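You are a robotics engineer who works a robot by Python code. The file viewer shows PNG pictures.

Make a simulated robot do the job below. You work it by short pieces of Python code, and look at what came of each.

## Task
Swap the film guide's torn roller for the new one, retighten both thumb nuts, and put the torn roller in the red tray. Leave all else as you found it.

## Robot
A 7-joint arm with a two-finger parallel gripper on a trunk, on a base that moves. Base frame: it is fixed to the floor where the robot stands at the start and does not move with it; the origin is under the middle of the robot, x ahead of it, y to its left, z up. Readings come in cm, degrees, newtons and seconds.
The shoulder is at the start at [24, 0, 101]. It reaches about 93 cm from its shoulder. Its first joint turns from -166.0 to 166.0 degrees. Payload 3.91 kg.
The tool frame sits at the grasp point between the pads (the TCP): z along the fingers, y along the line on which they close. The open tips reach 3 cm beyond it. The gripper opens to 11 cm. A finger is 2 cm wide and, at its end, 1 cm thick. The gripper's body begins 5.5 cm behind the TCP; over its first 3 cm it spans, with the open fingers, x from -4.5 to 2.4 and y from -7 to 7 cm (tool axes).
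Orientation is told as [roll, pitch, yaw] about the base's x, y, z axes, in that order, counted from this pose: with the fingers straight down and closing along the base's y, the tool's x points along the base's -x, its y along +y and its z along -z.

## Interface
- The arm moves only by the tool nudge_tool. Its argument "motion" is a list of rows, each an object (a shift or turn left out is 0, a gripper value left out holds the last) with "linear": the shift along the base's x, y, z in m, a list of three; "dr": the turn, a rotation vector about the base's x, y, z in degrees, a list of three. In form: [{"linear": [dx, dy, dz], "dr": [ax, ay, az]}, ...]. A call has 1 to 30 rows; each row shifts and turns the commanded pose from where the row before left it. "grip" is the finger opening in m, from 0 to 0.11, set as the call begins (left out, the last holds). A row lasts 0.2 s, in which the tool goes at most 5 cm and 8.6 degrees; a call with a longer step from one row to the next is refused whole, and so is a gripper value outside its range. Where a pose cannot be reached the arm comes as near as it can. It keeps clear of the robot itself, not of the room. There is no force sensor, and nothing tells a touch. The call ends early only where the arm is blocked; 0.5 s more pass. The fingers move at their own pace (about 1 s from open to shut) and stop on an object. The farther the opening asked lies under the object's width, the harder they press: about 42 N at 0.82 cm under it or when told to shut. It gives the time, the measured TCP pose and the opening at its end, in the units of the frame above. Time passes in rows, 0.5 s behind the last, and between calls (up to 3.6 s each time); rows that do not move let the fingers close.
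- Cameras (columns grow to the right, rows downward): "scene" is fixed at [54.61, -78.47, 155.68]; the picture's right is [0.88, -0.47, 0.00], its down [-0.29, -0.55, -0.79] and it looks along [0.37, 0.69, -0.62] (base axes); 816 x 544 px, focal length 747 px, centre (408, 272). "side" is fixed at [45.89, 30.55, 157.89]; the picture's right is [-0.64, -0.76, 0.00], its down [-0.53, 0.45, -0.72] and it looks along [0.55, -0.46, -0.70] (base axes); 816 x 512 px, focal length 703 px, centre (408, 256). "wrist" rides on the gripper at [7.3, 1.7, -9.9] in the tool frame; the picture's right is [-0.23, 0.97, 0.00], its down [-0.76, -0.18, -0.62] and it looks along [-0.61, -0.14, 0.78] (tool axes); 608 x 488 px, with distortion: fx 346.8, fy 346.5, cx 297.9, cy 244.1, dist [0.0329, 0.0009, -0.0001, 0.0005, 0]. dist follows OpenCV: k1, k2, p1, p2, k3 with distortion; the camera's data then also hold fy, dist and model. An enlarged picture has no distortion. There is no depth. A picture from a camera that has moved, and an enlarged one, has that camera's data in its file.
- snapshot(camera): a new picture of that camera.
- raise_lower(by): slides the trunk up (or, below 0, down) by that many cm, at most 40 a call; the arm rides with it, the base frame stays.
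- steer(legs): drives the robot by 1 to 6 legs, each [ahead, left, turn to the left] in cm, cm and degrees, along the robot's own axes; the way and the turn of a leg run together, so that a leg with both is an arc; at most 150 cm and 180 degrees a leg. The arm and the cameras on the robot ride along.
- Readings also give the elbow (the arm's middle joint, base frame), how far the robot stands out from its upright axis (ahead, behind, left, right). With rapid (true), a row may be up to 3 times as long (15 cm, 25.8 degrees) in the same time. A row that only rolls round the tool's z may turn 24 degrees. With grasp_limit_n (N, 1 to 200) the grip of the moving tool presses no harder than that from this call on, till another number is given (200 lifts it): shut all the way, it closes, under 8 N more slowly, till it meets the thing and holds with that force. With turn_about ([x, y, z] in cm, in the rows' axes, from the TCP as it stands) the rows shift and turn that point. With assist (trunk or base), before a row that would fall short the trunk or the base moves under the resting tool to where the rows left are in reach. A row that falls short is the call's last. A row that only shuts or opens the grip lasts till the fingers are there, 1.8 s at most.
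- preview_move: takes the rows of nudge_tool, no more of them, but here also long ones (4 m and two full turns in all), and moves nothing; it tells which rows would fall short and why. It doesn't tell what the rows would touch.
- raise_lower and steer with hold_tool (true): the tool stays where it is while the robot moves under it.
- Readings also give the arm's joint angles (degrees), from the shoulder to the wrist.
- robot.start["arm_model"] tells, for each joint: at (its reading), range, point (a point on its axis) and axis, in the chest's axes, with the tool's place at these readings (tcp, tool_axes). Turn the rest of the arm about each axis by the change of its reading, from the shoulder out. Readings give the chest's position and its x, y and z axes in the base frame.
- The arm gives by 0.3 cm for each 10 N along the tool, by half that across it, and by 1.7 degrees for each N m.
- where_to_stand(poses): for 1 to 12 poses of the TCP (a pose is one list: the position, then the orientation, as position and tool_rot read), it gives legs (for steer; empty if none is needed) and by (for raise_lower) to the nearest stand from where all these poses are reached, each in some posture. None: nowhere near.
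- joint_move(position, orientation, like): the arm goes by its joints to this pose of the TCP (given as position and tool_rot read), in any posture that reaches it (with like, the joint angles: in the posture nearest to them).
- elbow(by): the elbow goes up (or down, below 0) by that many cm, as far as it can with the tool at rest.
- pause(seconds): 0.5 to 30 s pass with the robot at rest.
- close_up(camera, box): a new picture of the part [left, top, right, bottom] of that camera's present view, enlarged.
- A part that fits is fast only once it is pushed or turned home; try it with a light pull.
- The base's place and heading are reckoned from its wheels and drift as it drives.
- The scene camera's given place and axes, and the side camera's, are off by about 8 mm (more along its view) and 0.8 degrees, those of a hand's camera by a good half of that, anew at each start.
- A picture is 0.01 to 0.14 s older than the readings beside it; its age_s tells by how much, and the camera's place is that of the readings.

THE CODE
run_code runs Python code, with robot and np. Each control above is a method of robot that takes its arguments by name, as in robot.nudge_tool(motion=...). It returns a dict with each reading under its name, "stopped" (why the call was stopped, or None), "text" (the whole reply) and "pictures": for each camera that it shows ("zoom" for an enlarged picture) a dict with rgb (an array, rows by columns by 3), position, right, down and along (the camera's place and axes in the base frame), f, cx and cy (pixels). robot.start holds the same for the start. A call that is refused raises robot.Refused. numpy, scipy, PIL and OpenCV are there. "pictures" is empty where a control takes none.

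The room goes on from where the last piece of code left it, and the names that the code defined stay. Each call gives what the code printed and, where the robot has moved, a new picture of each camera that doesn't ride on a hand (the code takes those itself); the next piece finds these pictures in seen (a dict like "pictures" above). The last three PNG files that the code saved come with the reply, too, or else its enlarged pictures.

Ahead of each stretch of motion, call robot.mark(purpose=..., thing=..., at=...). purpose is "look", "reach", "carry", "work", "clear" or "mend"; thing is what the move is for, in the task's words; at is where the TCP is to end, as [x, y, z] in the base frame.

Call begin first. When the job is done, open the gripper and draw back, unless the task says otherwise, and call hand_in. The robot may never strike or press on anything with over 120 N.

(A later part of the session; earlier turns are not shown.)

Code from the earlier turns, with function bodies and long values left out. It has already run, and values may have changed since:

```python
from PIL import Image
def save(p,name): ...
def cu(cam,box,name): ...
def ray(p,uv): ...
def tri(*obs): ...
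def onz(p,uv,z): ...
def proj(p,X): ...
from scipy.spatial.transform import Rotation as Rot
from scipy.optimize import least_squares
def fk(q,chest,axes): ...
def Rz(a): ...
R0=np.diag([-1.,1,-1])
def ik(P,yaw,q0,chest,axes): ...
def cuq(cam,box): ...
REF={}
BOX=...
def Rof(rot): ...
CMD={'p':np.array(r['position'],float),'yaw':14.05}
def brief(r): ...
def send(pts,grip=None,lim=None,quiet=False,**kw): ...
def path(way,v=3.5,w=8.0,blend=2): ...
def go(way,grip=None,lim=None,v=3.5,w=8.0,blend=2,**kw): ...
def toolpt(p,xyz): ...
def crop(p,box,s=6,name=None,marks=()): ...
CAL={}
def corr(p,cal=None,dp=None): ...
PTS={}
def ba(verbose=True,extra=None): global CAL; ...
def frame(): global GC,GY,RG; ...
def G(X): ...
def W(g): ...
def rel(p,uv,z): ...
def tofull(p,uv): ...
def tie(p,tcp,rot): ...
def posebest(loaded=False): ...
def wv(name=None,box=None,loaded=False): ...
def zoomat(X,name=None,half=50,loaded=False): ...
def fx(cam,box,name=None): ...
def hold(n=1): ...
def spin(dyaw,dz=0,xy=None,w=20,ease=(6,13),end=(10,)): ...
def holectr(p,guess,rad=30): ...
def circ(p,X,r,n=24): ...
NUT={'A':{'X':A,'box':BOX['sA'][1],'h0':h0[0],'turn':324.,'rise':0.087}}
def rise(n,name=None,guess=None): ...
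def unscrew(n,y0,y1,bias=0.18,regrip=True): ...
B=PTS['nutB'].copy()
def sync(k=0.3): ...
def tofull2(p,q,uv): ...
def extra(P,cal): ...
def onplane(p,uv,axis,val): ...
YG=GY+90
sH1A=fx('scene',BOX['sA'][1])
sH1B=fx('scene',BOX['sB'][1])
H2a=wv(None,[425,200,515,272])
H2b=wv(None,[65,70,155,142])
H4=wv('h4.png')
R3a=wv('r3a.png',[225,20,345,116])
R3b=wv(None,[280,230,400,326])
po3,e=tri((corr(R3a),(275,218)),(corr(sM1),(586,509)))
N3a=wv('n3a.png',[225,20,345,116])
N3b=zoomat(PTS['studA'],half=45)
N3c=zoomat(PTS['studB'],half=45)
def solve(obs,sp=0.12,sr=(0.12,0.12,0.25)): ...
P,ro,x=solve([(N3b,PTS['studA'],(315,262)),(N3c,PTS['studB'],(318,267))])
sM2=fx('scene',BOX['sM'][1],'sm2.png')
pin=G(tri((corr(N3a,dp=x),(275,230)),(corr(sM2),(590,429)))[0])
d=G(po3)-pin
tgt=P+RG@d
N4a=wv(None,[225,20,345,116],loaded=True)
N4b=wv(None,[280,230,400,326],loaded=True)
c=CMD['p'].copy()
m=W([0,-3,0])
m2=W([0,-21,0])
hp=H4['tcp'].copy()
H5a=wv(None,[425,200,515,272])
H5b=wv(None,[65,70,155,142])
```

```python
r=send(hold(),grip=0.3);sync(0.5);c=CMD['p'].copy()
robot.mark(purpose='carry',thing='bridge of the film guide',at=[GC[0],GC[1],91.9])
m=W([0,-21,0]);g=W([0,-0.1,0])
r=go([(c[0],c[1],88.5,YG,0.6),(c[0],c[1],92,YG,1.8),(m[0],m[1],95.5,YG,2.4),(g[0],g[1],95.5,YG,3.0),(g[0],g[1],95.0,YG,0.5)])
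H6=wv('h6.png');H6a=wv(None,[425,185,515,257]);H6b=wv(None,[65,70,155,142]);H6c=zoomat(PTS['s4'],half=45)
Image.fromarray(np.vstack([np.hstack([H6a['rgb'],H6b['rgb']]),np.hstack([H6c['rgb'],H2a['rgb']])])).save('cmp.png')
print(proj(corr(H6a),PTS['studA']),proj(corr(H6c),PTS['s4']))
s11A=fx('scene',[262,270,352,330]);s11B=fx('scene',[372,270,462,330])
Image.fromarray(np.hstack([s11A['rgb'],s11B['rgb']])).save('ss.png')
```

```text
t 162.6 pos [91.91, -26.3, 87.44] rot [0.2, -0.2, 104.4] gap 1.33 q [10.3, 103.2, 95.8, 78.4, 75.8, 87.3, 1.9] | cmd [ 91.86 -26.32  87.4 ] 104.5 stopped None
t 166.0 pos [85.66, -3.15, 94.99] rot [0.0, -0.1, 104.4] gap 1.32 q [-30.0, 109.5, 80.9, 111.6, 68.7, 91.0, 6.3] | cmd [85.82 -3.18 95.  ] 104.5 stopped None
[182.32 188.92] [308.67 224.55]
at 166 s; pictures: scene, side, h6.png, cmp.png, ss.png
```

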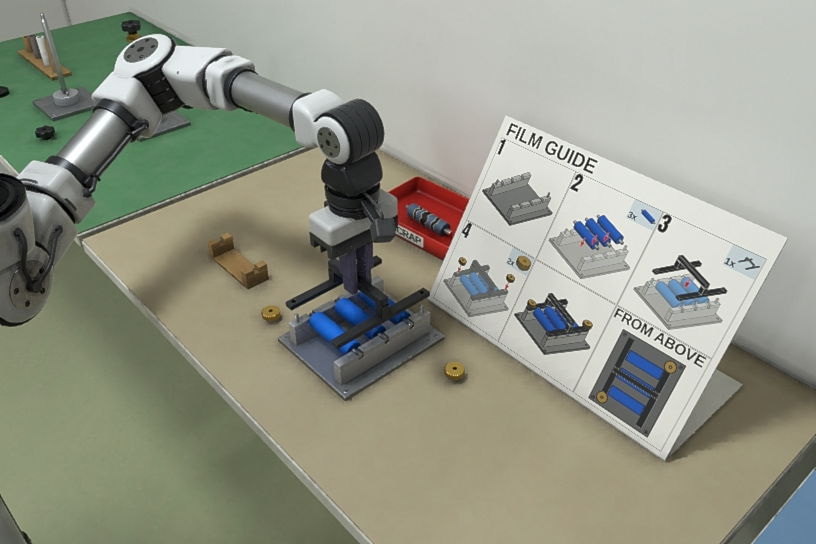

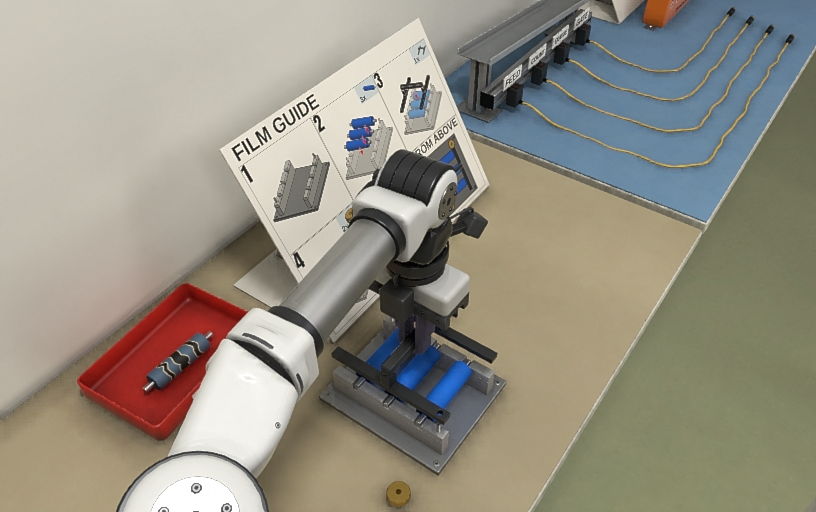

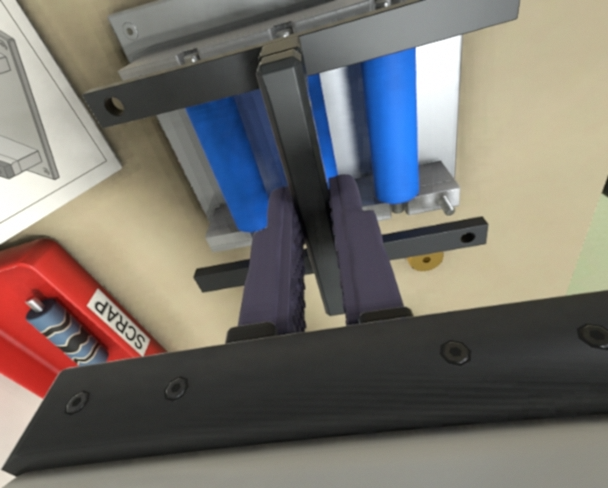

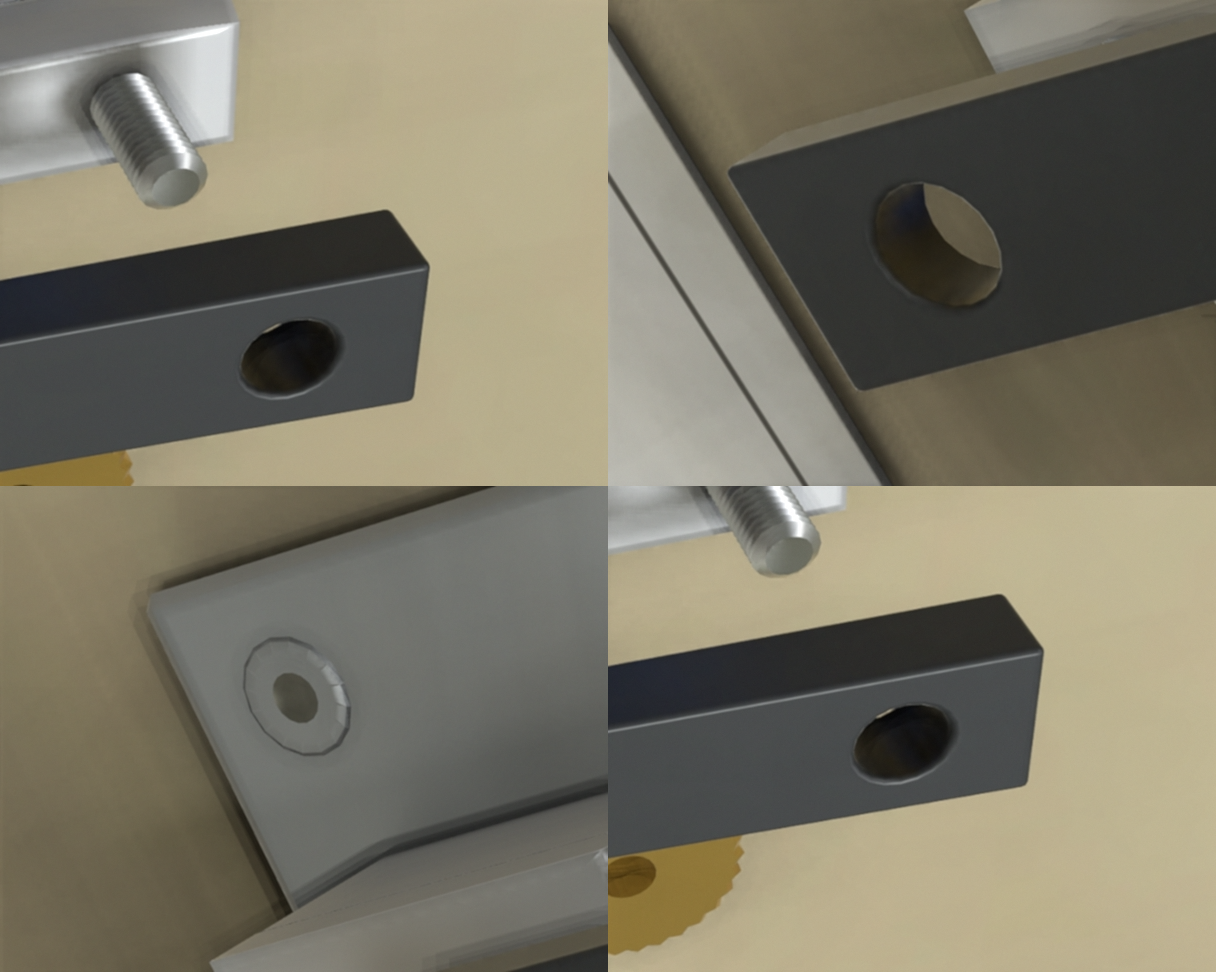

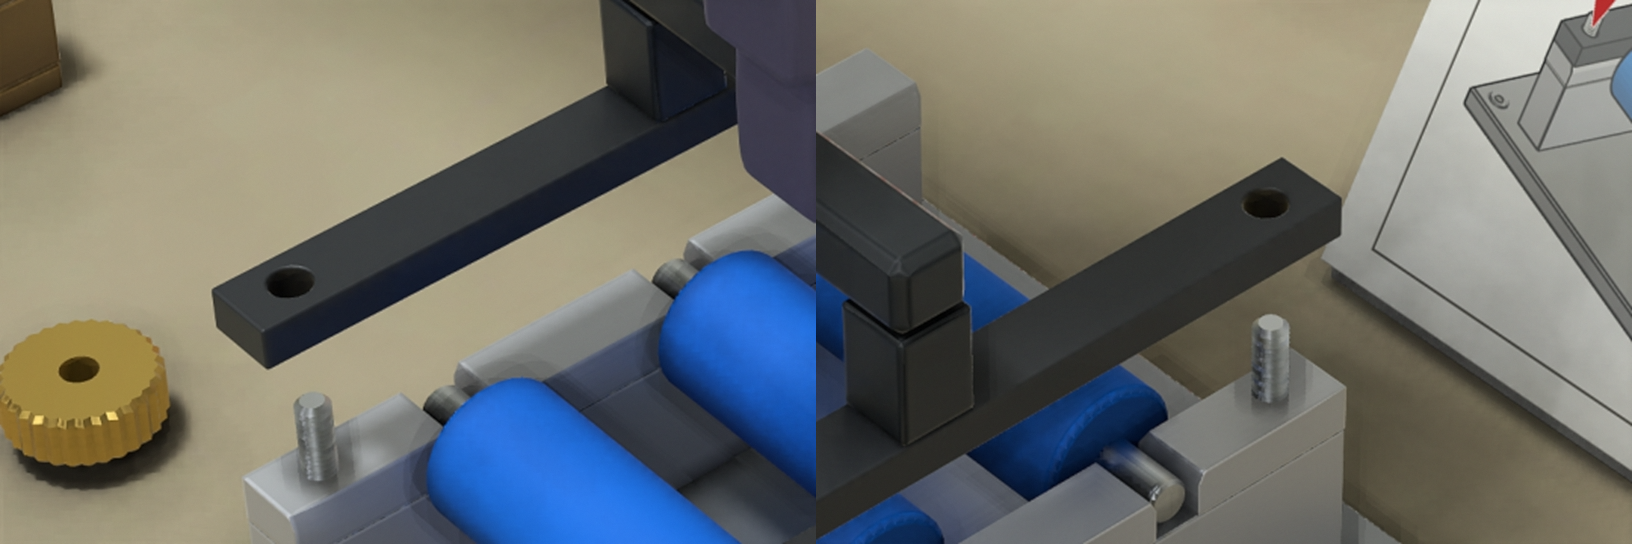

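```python
P,ro,x=solve([(H6a,PTS['studA'],(175,187)),(H6c,PTS['s4'],(295,212))])
hA,e1=tri((corr(H6a,dp=x),(291,358)),(corr(s11A),(290,281)));hB,e2=tri((corr(H6b,dp=x),(330,246)),(corr(s11B),(449,203)))
print(G(hA),e1,G(hB),e2,G(PTS['studA']),G(PTS['studB']))
print('scene check of studs',proj(corr(s11A),PTS['studA']),proj(corr(s11B),PTS['studB']))
dA=PTS['studA']-hA;dB=PTS['studB']-hB;print(RG.T@dA,RG.T@dB)
dyaw=np.degrees(np.arctan2(*(PTS['studB']-PTS['studA'])[1::-1])-np.arctan2(*(hB-hA)[1::-1]));print(dyaw,np.linalg.norm(hB-hA),np.linalg.norm(PTS['studB']-PTS['studA']))
```

```text
true tcp [85.68 -3.11 94.96] G [-0.12  0.01 94.96] rot [  0.02  -0.04 104.61] cmd [85.82 -3.18 95.  ] 104.52 res [ 0.04 -0.12  0.06  0.14]
[-7.3   5.24 90.23] [0.01 0.01] [ 7.04 -5.18 90.32] [0.01 0.01] [-7.2   5.2  87.82] [ 7.2  -5.2  87.82]
scene check of studs [311.6  400.01] [454.39 323.35]
[ 0.1  -0.04 -2.41] [ 0.16 -0.02 -2.5 ]
0.1727982796690741 17.729153290770498 17.765143541293646
at 166 s; pictures: none, as the robot has not moved
```

```python
CMD['p']=P.copy();t=P+(dA+dB)/2;YB=CMD['yaw']+0.17;zs_=P[2]-3.12
r=go([(t[0],t[1],P[2]-0.6,YB,0.4),(t[0],t[1],P[2]-1.6,YB,0.4)])
H7a=wv(None,[425,185,515,257]);H7b=wv(None,[65,70,155,142]);H7c=zoomat(PTS['s4'],half=45)
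s12A=fx('scene',[262,270,352,330]);s12B=fx('scene',[372,270,462,330])
Image.fromarray(np.hstack([s12A['rgb'],s12B['rgb']])).save('ss.png')
Image.fromarray(np.hstack([H7a['rgb'],H7b['rgb'],H7c['rgb']])).save('cmp.png')
z=87.15+CMD['p'][2]-zs_
print(proj(corr(s12A),np.r_[PTS['studA'][:2],z-0.04]),proj(corr(s12B),np.r_[PTS['studB'][:2],z+0.05]),proj(corr(H7c),PTS['s4']))
```

```text
t 167.3 pos [85.93, -3.03, 93.43] rot [-0.1, 0.0, 104.6] gap 1.32 q [-29.7, 108.5, 82.5, 112.1, 70.2, 89.7, 6.1] | cmd [85.81 -3.1  93.36] 104.7 stopped None
[306.96 360.16] [455.2  279.25] [309.23 239.52]
at 167 s; pictures: scene, side, ss.png, cmp.png
```

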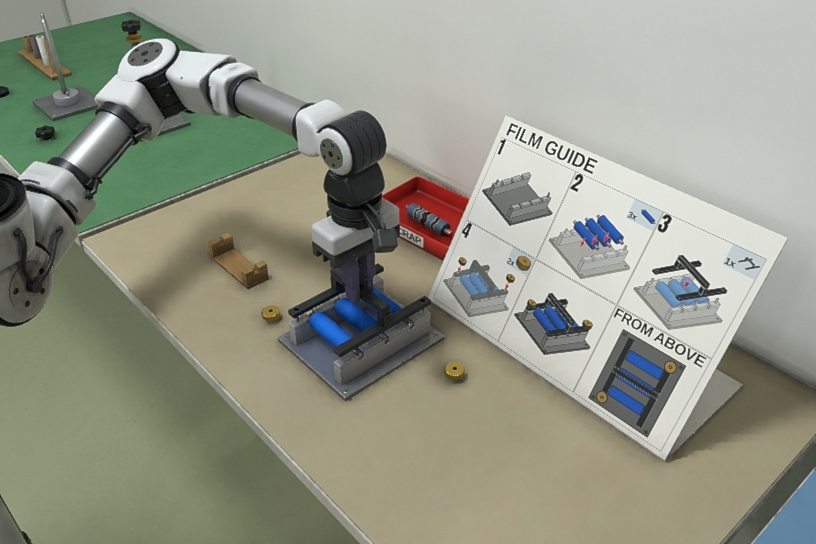

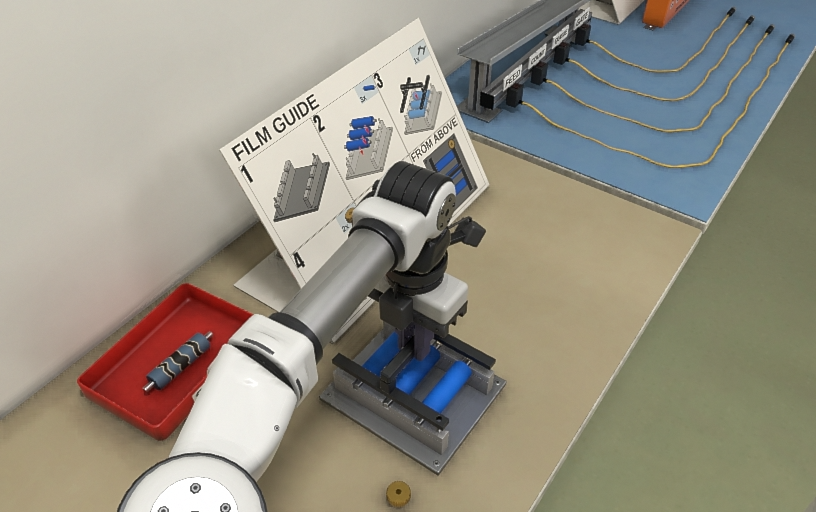

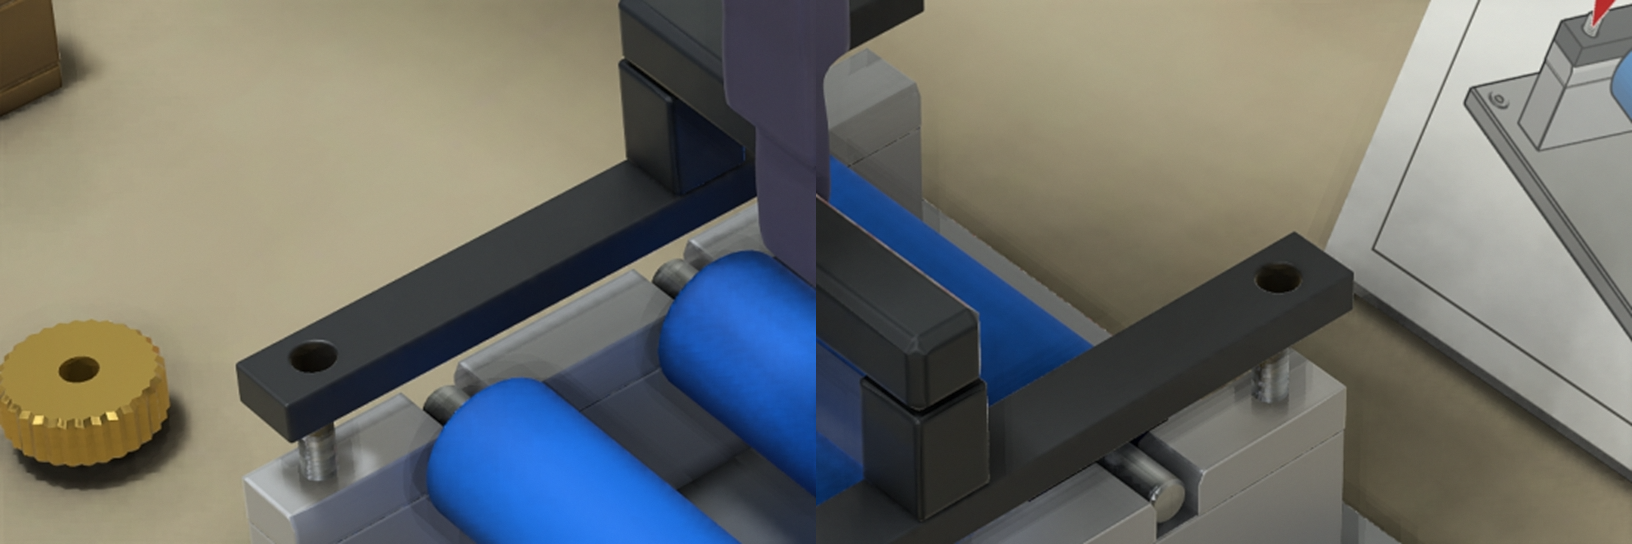

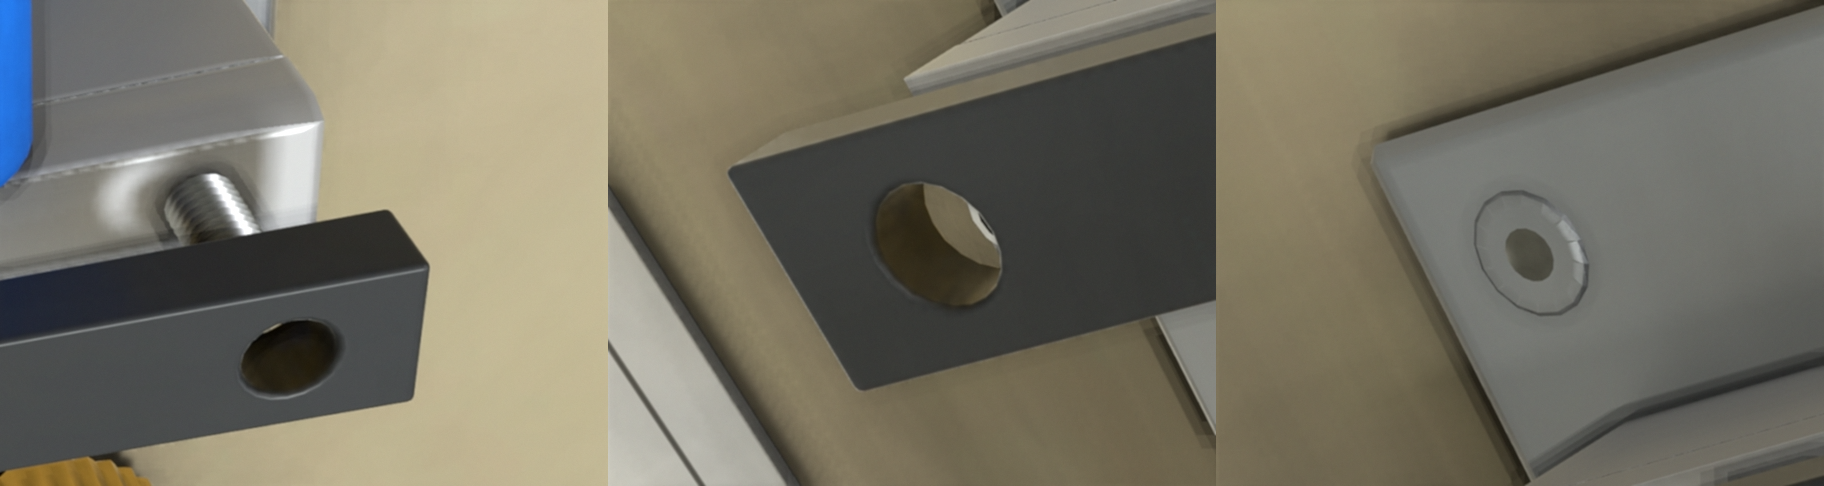

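```python
eA=onz(corr(s12A),(313,357),z-0.02)-PTS['studA'];eB=onz(corr(s12B),(462,278),z+0.07)-PTS['studB'];e=(eA+eB)/2;e[2]=0;print(RG.T@eA,RG.T@eB)
c=CMD['p']-0.85*e
r=go([(c[0],c[1],c[2]-0.08,YB,0.1),(c[0],c[1],c[2]-0.6,YB,0.2),(c[0],c[1],zs_-0.08,YB,0.3)])
H8=wv('h8.png',loaded=True)
s13A=fx('scene',BOX['sA'][1]);s13B=fx('scene',BOX['sB'][1])
Image.fromarray(np.vstack([np.hstack([s13A['rgb'],s13B['rgb']]),np.hstack([sH1A['rgb'],sH1B['rgb']])])).save('ss.png')
```

```text
[ 0.1  -0.02  0.83] [ 0.08 -0.07  0.92]
t 169.3 pos [85.84, -3.14, 91.95] rot [0.0, -0.2, 104.5] gap 1.32 q [-29.6, 107.5, 84.1, 112.9, 71.6, 88.7, 5.7] | cmd [85.72 -3.09 91.76] 104.7 stopped None
at 169 s; pictures: scene, side, h8.png, ss.png
```

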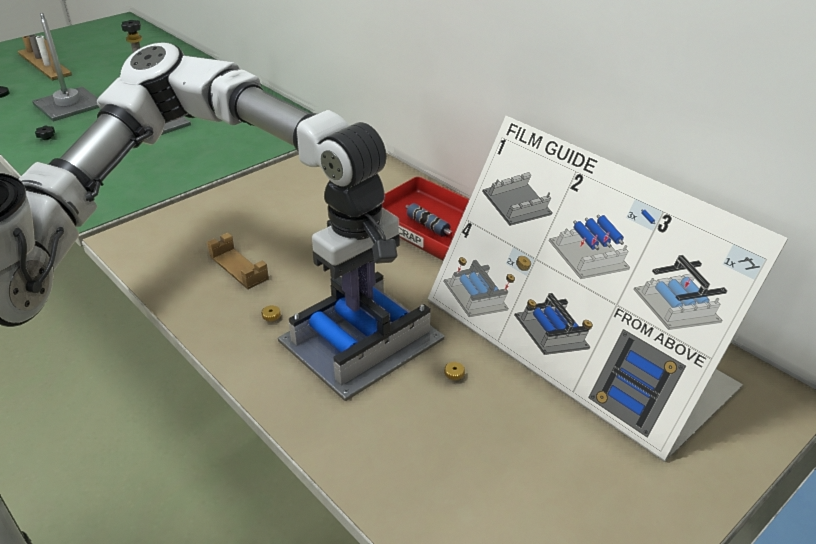

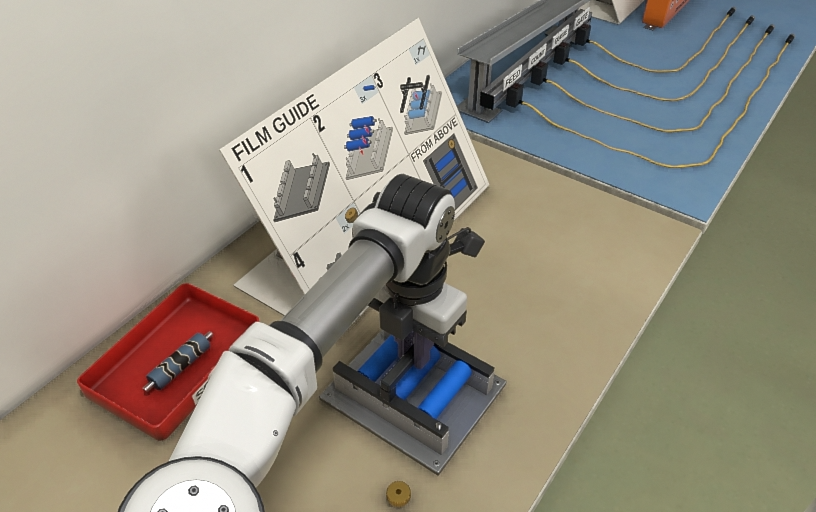

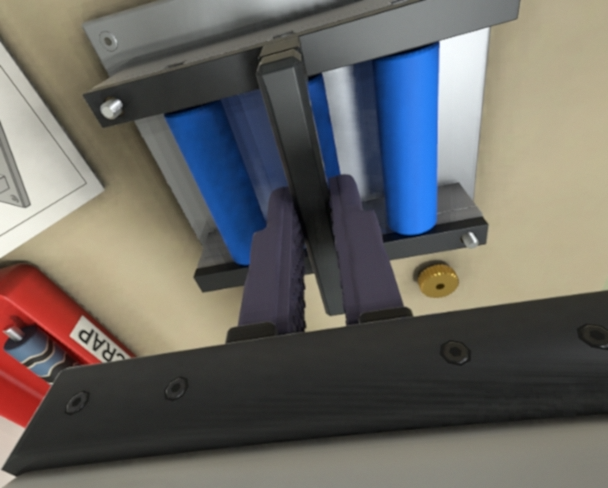

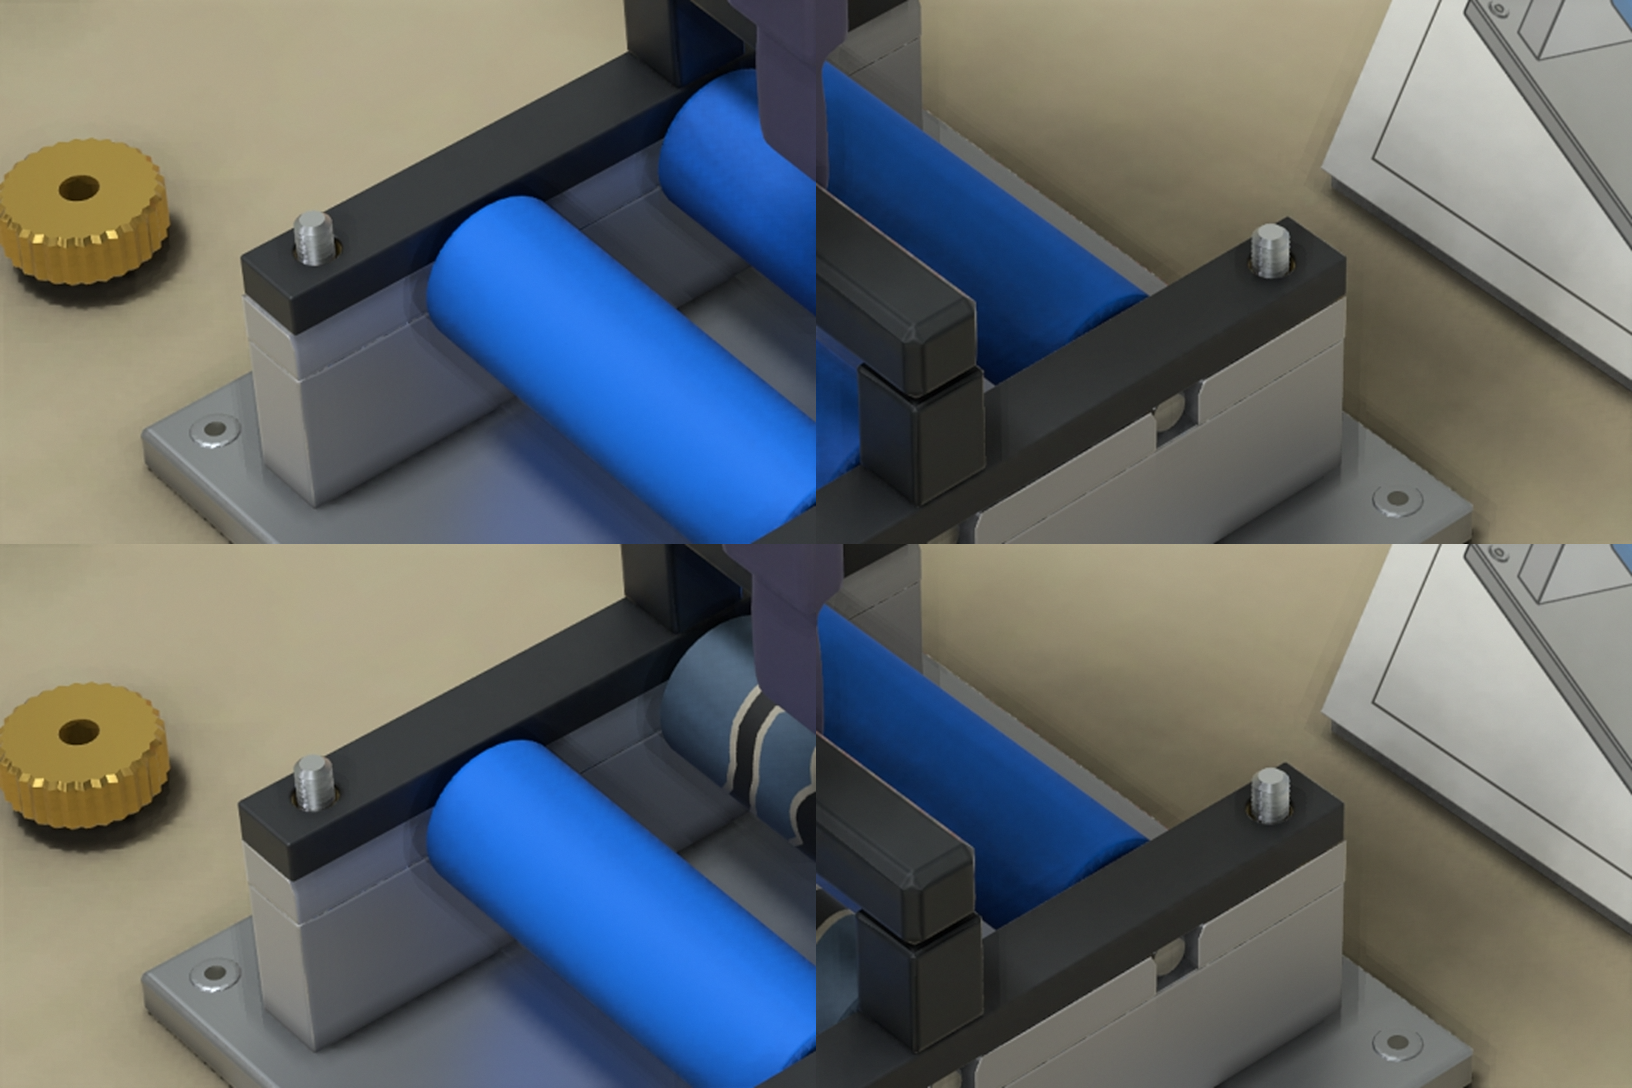

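```python
robot.mark(purpose='clear',thing='bridge of the film guide',at=[GC[0],GC[1],95])
r=send(hold(),grip=3.5);sync(0.6);c=CMD['p'].copy()
pb=PTS['PB'];pa=PTS['PA'];ZT=pb[2]+1.95
robot.mark(purpose='reach',thing='far thumb nut',at=[pb[0],pb[1],ZT])
r=go([(c[0],c[1],94.2,YG+4,1.3),(c[0]+1.5,c[1]-2,95.5,YG+22,2),(pb[0],pb[1],94,185,2.5),(pb[0],pb[1],87.5,228,2),(pb[0],pb[1],ZT,240,1.0)],w=8.4)
def inhand(p,uv,zt=None):
    """nut top centre in tool axes from the wrist view, at tool depth zt"""
    q=corr(p,dp=np.zeros(6));o,d=ray(q,uv);R=Rof(p['rot']);o=R.T@(o-p['tcp']);d=R.T@d
    return o+d*(zt-o[2])/d[2]
Q1=wv('q1.png',[255,170,375,266]);h=holectr(Q1,(307,222),rad=62);print(h,inhand(Q1,h[0],Q1['tcp'][2]-pb[2]))
sQ=fx('scene',[410,330,500,390],'sq.png')
```

```text
t 170.1 pos [85.86, -3.22, 91.72] rot [0.0, -0.2, 104.5] gap 3.53 q [-29.6, 107.5, 84.2, 113.0, 71.7, 88.6, 5.7] | cmd [85.72 -3.09 91.76] 104.7 stopped None
t 174.5 pos [94.13, -15.73, 85.49] rot [-0.2, -0.2, -119.8] gap 3.53 q [-3.9, 107.7, 101.3, 88.0, 71.5, 80.0, -126.8] | cmd [ 94.26 -15.59  85.39] 240.0 stopped None
(array([308.87, 210.82]), (69.82389068603516, 83.73015594482422)) [0.09 0.02 1.99]
at 175 s; pictures: scene, side, q1.png, sq.png
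```

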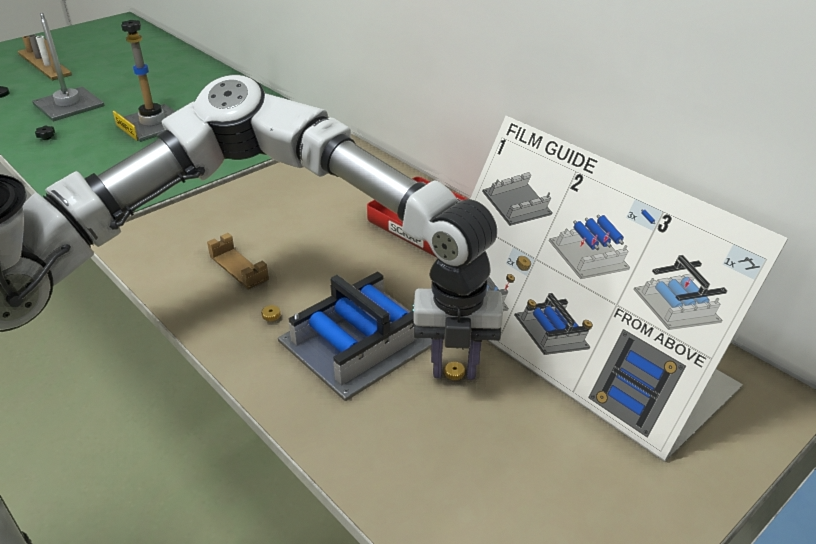

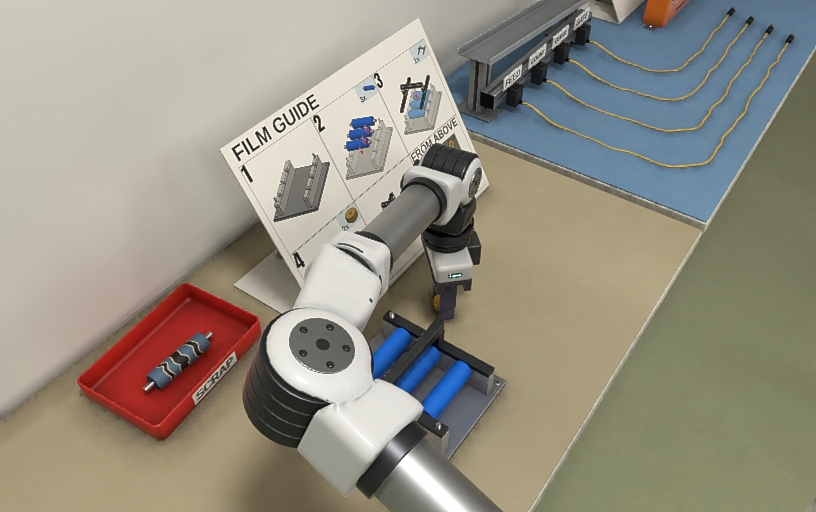

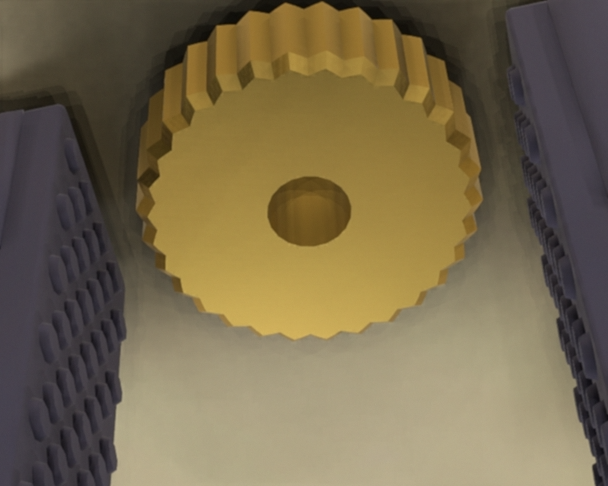

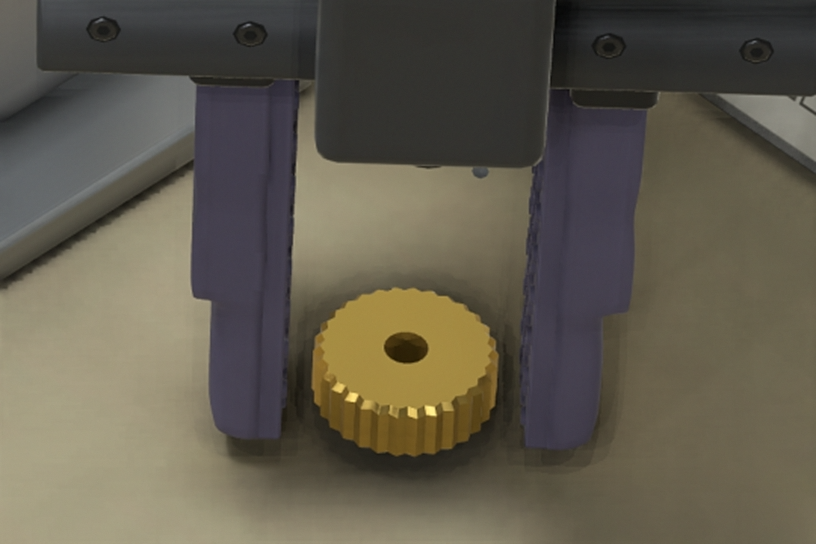

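```python
def solve2(wobs,sobs):
    p0=wobs[0][0];a,e,h=CAL['fing']
    def f(x):
        res=[]
        for p,X,uv in wobs: res+=list((proj(corr(p,dp=x),X)-uv)/1.5)
        for p,n,uv in sobs:
            loc=[a if n[1]=='+' else -a,(1 if n[2]=='+' else -1)*(p['gap']/2+e),h]
            X=p0['tcp']+x[:3]+Rot.from_rotvec(np.radians(x[3:])).as_matrix()@Rof(p0['rot'])@np.array(loc)
            res+=list((proj(corr(p),X)-uv)/3)
        return np.r_[res,x[:3]/0.1,x[3:]/0.15]
    s=least_squares(f,np.zeros(6));P=p0['tcp']+s.x[:3];print('true tcp',P,'cmd',CMD['p'],'res',s.fun[:-6]);return P,s.x
P,x=solve2([(Q1,pb,h[0])],[(sQ,'T--',(280,438)),(sQ,'T-+',(526,446))]);print(pb-P)
d=pb-P;d[2]=0
c=CMD['p']+d;CMD['p']=CMD['p'].copy()
r=send([(c[0],c[1],c[2],240)]);CMD['p']=P+d
r=send(hold(),grip=1.4)
Q2=wv(None,[255,170,375,266]);h=holectr(Q2,(307,222),rad=62);dep=P[2]-pb[2];ih=inhand(Q2,h[0],dep);print(h,ih)
robot.mark(purpose='carry',thing='far thumb nut',at=[B[0],B[1],91.1])
B=PTS['nutB'].copy();A=PTS['nutA'].copy();c=CMD['p'].copy()
YS=278;o=Rz(YS)@R0@ih;t=B-o
r=go([(c[0],c[1],87,243,1.0),(c[0],c[1]+0.5,92,258,2.2),(t[0],t[1]-1,93.2,YS,2.2),(t[0],t[1],92.0,YS,0.7)],w=8.4)
Q3=wv('q3.png');Q3a=wv(None,[255,170,375,266]);Q3b=zoomat(PTS['s4'],'q3b.png',half=60);print(proj(corr(Q3b),PTS['s4']),holectr(Q3a,(307,222),rad=62))
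sQ3=fx('scene',BOX['sB'][1],'sq3.png')
```

```text
true tcp [ 94.21 -15.64  85.46] cmd [ 94.26 -15.59  85.39] res [ 0.11 -0.    0.38  0.01  0.02  0.15]
[ 0.05  0.05 -2.01]
t 175.0 pos [94.23, -15.63, 85.24] rot [-0.2, -0.1, -120.0] gap 3.53 q [-3.9, 107.6, 101.3, 87.8, 71.5, 80.0, -126.4] | cmd [ 94.3  -15.54  85.39] 240.0 stopped None
t 175.8 pos [94.23, -15.64, 85.22] rot [-0.2, -0.1, -120.0] gap 2.6 q [-3.9, 107.6, 101.3, 87.8, 71.5, 80.0, -126.4] | cmd [ 94.26 -15.59  85.46] 240.0 stopped None
(array([308.48, 222.97]), (68.94757080078125, 83.32935333251953)) [-0.04 -0.01  2.01]
t 178.5 pos [94.13, -6.1, 91.96] rot [-0.1, -0.2, -81.8] gap 2.6 q [-18.6, 110.8, 92.4, 94.1, 69.3, 86.2, -158.4] | cmd [94.07 -6.27 92.  ] 278.0 stopped None
[307.86 243.29] (array([306.41, 166.01]), (123.45218658447266, 181.08193969726562))
at 178 s; pictures: scene, side, q3.png, q3b.png, sq3.png
```

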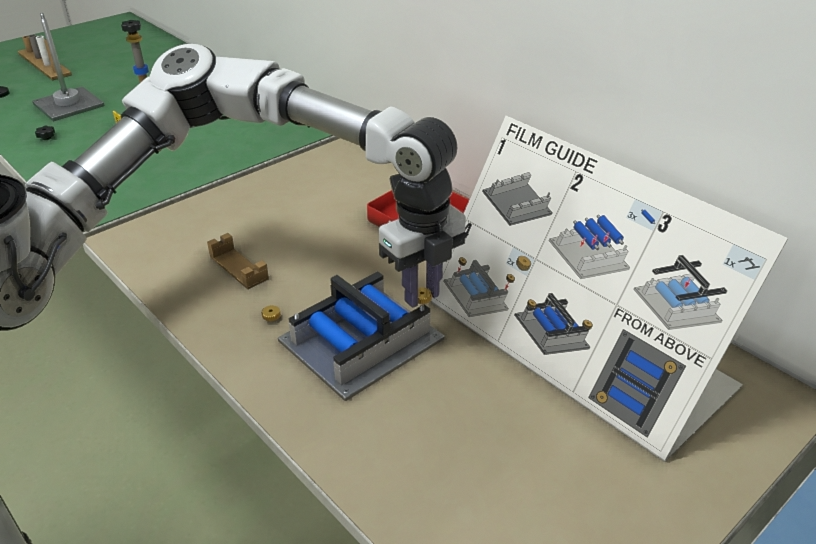

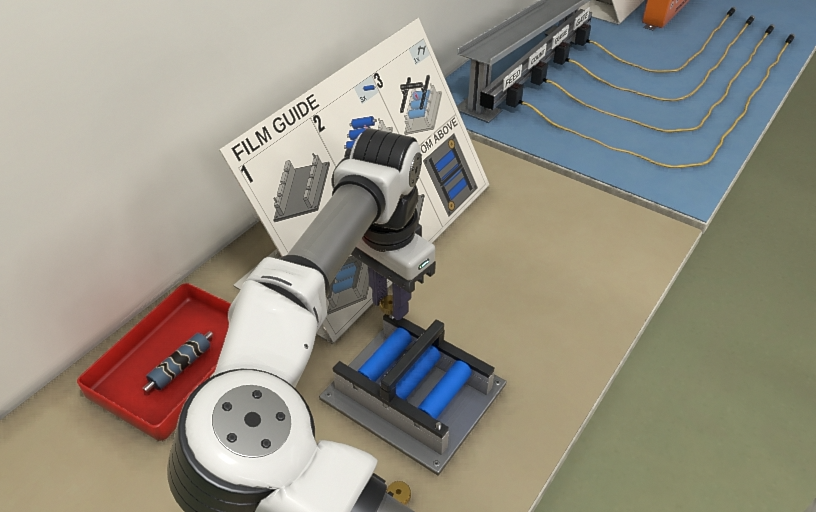

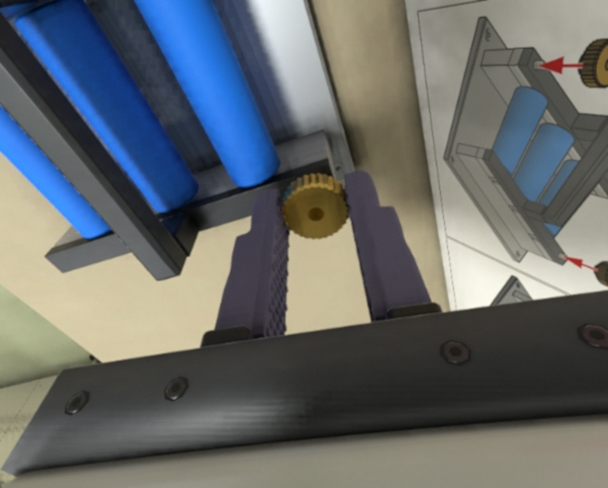

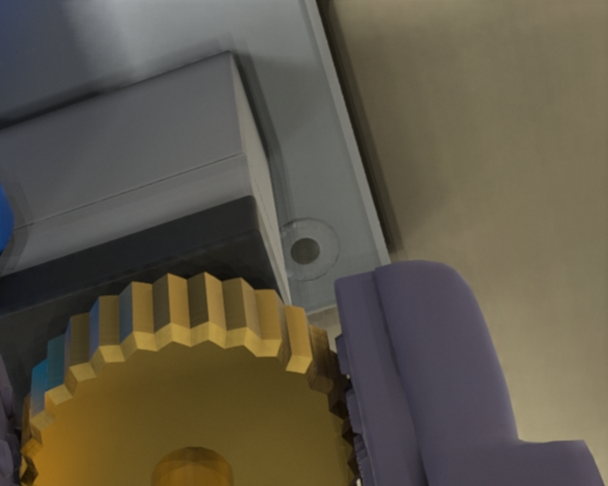

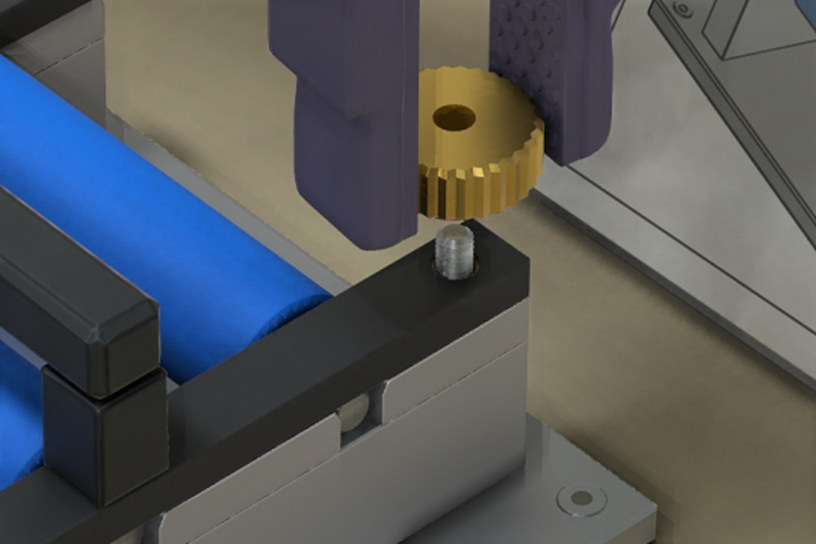

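```python
def solve3(wobs,sp,uv,ih,side=None):
    p0=wobs[0][0]
    def nut(x): return p0['tcp']+x[:3]+Rot.from_rotvec(np.radians(x[3:])).as_matrix()@Rof(p0['rot'])@ih
    def f(x):
        res=[]
        for p,X,u in wobs: res+=list((proj(corr(p,dp=x),X)-u)/1.5)
        res+=list((proj(corr(sp),nut(x))-uv)/0.7)
        return np.r_[res,x[:3]/0.15,x[3:]/0.12]
    s=least_squares(f,np.zeros(6));P=p0['tcp']+s.x[:3];print('true tcp',P,'cmd',CMD['p'],'nut',nut(s.x),'drot',s.x[3:],'res',s.fun[:-6]);return P,nut(s.x)
hs=holectr(sQ3,(454,117));print(hs, NUT['B']['h0'],proj(corr(sQ3),B))
bias=proj(corr(sQ3),B)-NUT['B']['h0']
P,nt=solve3([(Q3b,PTS['s4'],(305,251))],sQ3,hs[0]+bias,ih);print(B-nt)
```

```text
(array([453.74, 117.54]), (26.094886779785156, 42.57765579223633)) [454.95 189.77] [455.2  191.09]
true tcp [94.12 -6.1  92.  ] cmd [94.07 -6.27 92.  ] nut [94.12 -6.15 89.98] drot [ 0.   -0.02  0.01] res [ 0.22  0.01  0.13 -0.01]
[-0.05 -0.17 -1.31]
at 178 s; pictures: none, as the robot has not moved
```

```python
d=B-nt;CMD['p']=P.copy();t=P+[d[0],d[1],0];DEP=P[2]-nt[2]
r=go([(t[0],t[1],91.8,YS,0.2),(t[0],t[1],89.42+DEP,YS,0.2)],blend=1)
Q4b=zoomat(PTS['s4'],'q4b.png',half=60);print(proj(corr(Q4b),PTS['s4']))
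sQ4=fx('scene',BOX['sB'][1],'sq4.png');hs=holectr(sQ4,NUT['B']['h0']+[0,-37]);print(hs)
```

```text
t 179.5 pos [94.01, -6.45, 91.38] rot [-0.1, -0.2, -81.8] gap 2.6 q [-18.3, 110.5, 92.8, 94.4, 69.6, 85.7, -158.8] | cmd [94.07 -6.27 91.43] 278.0 stopped None
[305.89 244.33]
(array([454.26, 155.86]), (26.399574279785156, 42.4731330871582))
at 180 s; pictures: scene, side, q4b.png, sq4.png
```

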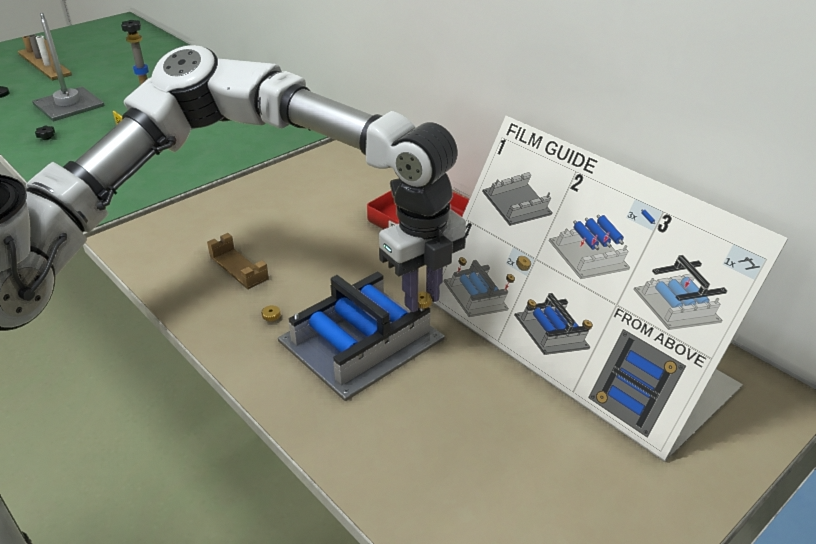

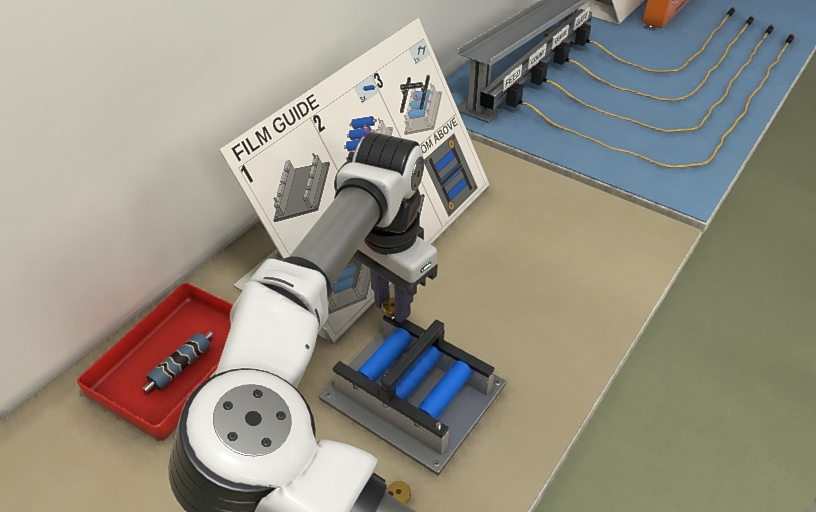

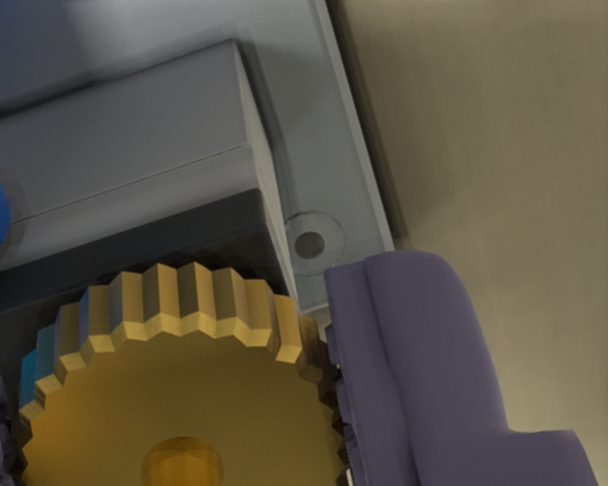

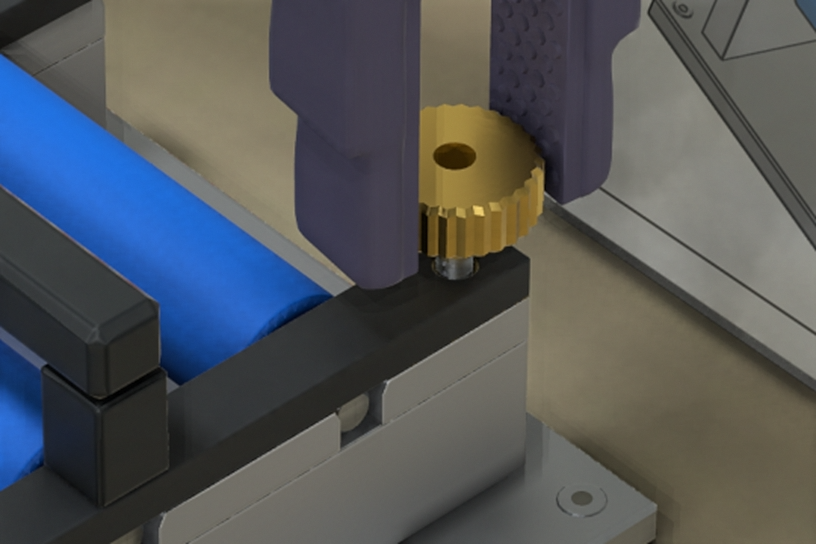

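```python
P,nt=solve3([(Q4b,PTS['s4'],(310,245))],sQ4,hs[0]+bias,ih);d=B-nt;print(d)
CMD['p']=P.copy();t=P+[d[0],d[1],0]
robot.mark(purpose='work',thing='far thumb nut',at=[B[0],B[1],90.95])
zc=88.67+0.52+DEP
r=go([(t[0],t[1],zc-0.15,YS,0.13)],blend=1)
NUT['B']['turn']=0.52*3600
z0=rise('B','n0.png')
```

```text
true tcp [94.02 -6.32 91.43] cmd [94.07 -6.27 91.43] nut [94.01 -6.37 89.42] drot [ 0.02  0.05 -0.01] res [-0.53 -0.16 -0.32  0.11]
[ 0.06  0.06 -0.75]
t 180.3 pos [94.01, -6.26, 91.01] rot [-0.1, -0.2, -81.8] gap 2.6 q [-18.3, 110.3, 93.1, 94.4, 69.8, 85.5, -158.8] | cmd [94.08 -6.27 91.05] 278.0 stopped None
B turned 1872 thread rise 0.52 seen rise 0.498 side px -0.1 ellipse [26. 42.]
at 180 s; pictures: scene, side, n0.png
```

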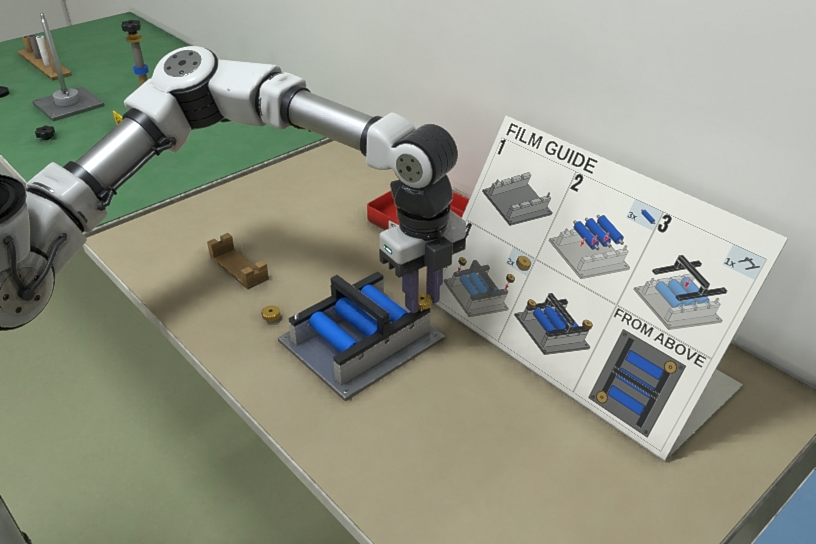

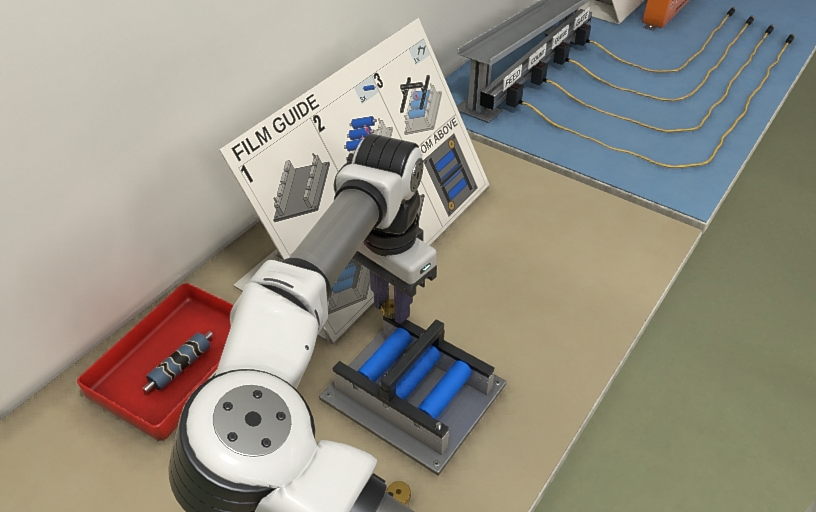

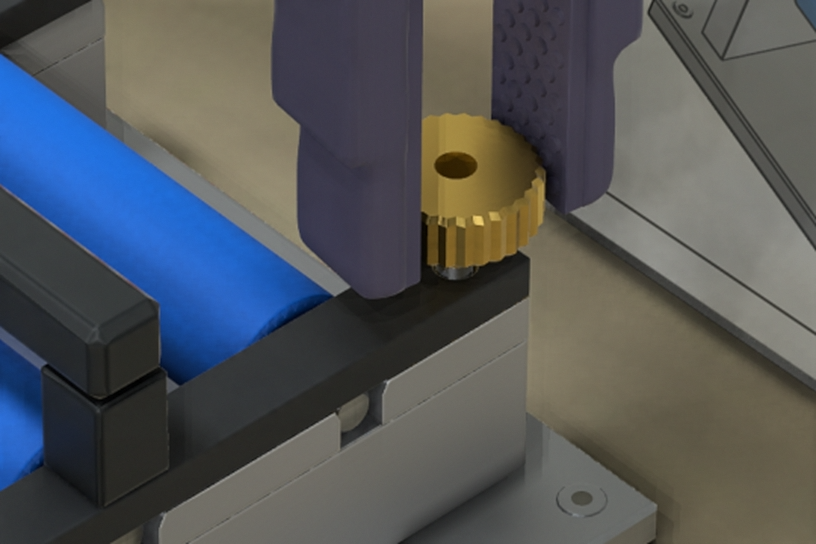

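```python
NUT['A']['sbox']=BOX['dA'][1];NUT['B']['sbox']=BOX['dB'][1]
for n in 'AB':
    p=REF['d'+n];NUT[n]['X']=PTS['nut'+n].copy();NUT[n]['hd0']=holectr(p,proj(corr(p),NUT[n]['X']))[0];print(NUT[n]['hd0'])
def rise_side(n,g,name=None):
    N=NUT[n];p=fx('side',N['sbox'],name);c=corr(p);k=proj(c,N['X']+[0,0,1])-proj(c,N['X'])
    h,ax=holectr(p,N['hd0']+k*g);d=h-N['hd0'];z=d@k/(k@k)
    print(n,'side cam rise',round(z,3),'off px',np.round(d-k*z,1),'ellipse',np.round(ax,0));return z
r=send(spin(-328,-0.1,xy=B[:2],ease=(4,8,14),w=18))
z=rise_side('B',0.41,'n1.png')
Q5=wv('q5.png',[255,170,375,266],loaded=True)
```

```text
[331.62 253.03]
[355.14 201.88]
t 185.0 pos [94.07, -6.3, 91.15] rot [0.0, -0.1, -50.1] gap 2.6 q [-17.5, 96.2, 80.2, 94.5, 83.0, 99.1, 166.0] | cmd [94.07 -6.32 90.95] -50.0 stopped None
B side cam rise 0.405 off px [-0.2  0. ] ellipse [32. 43.]
at 185 s; pictures: scene, side, n1.png, q5.png
```

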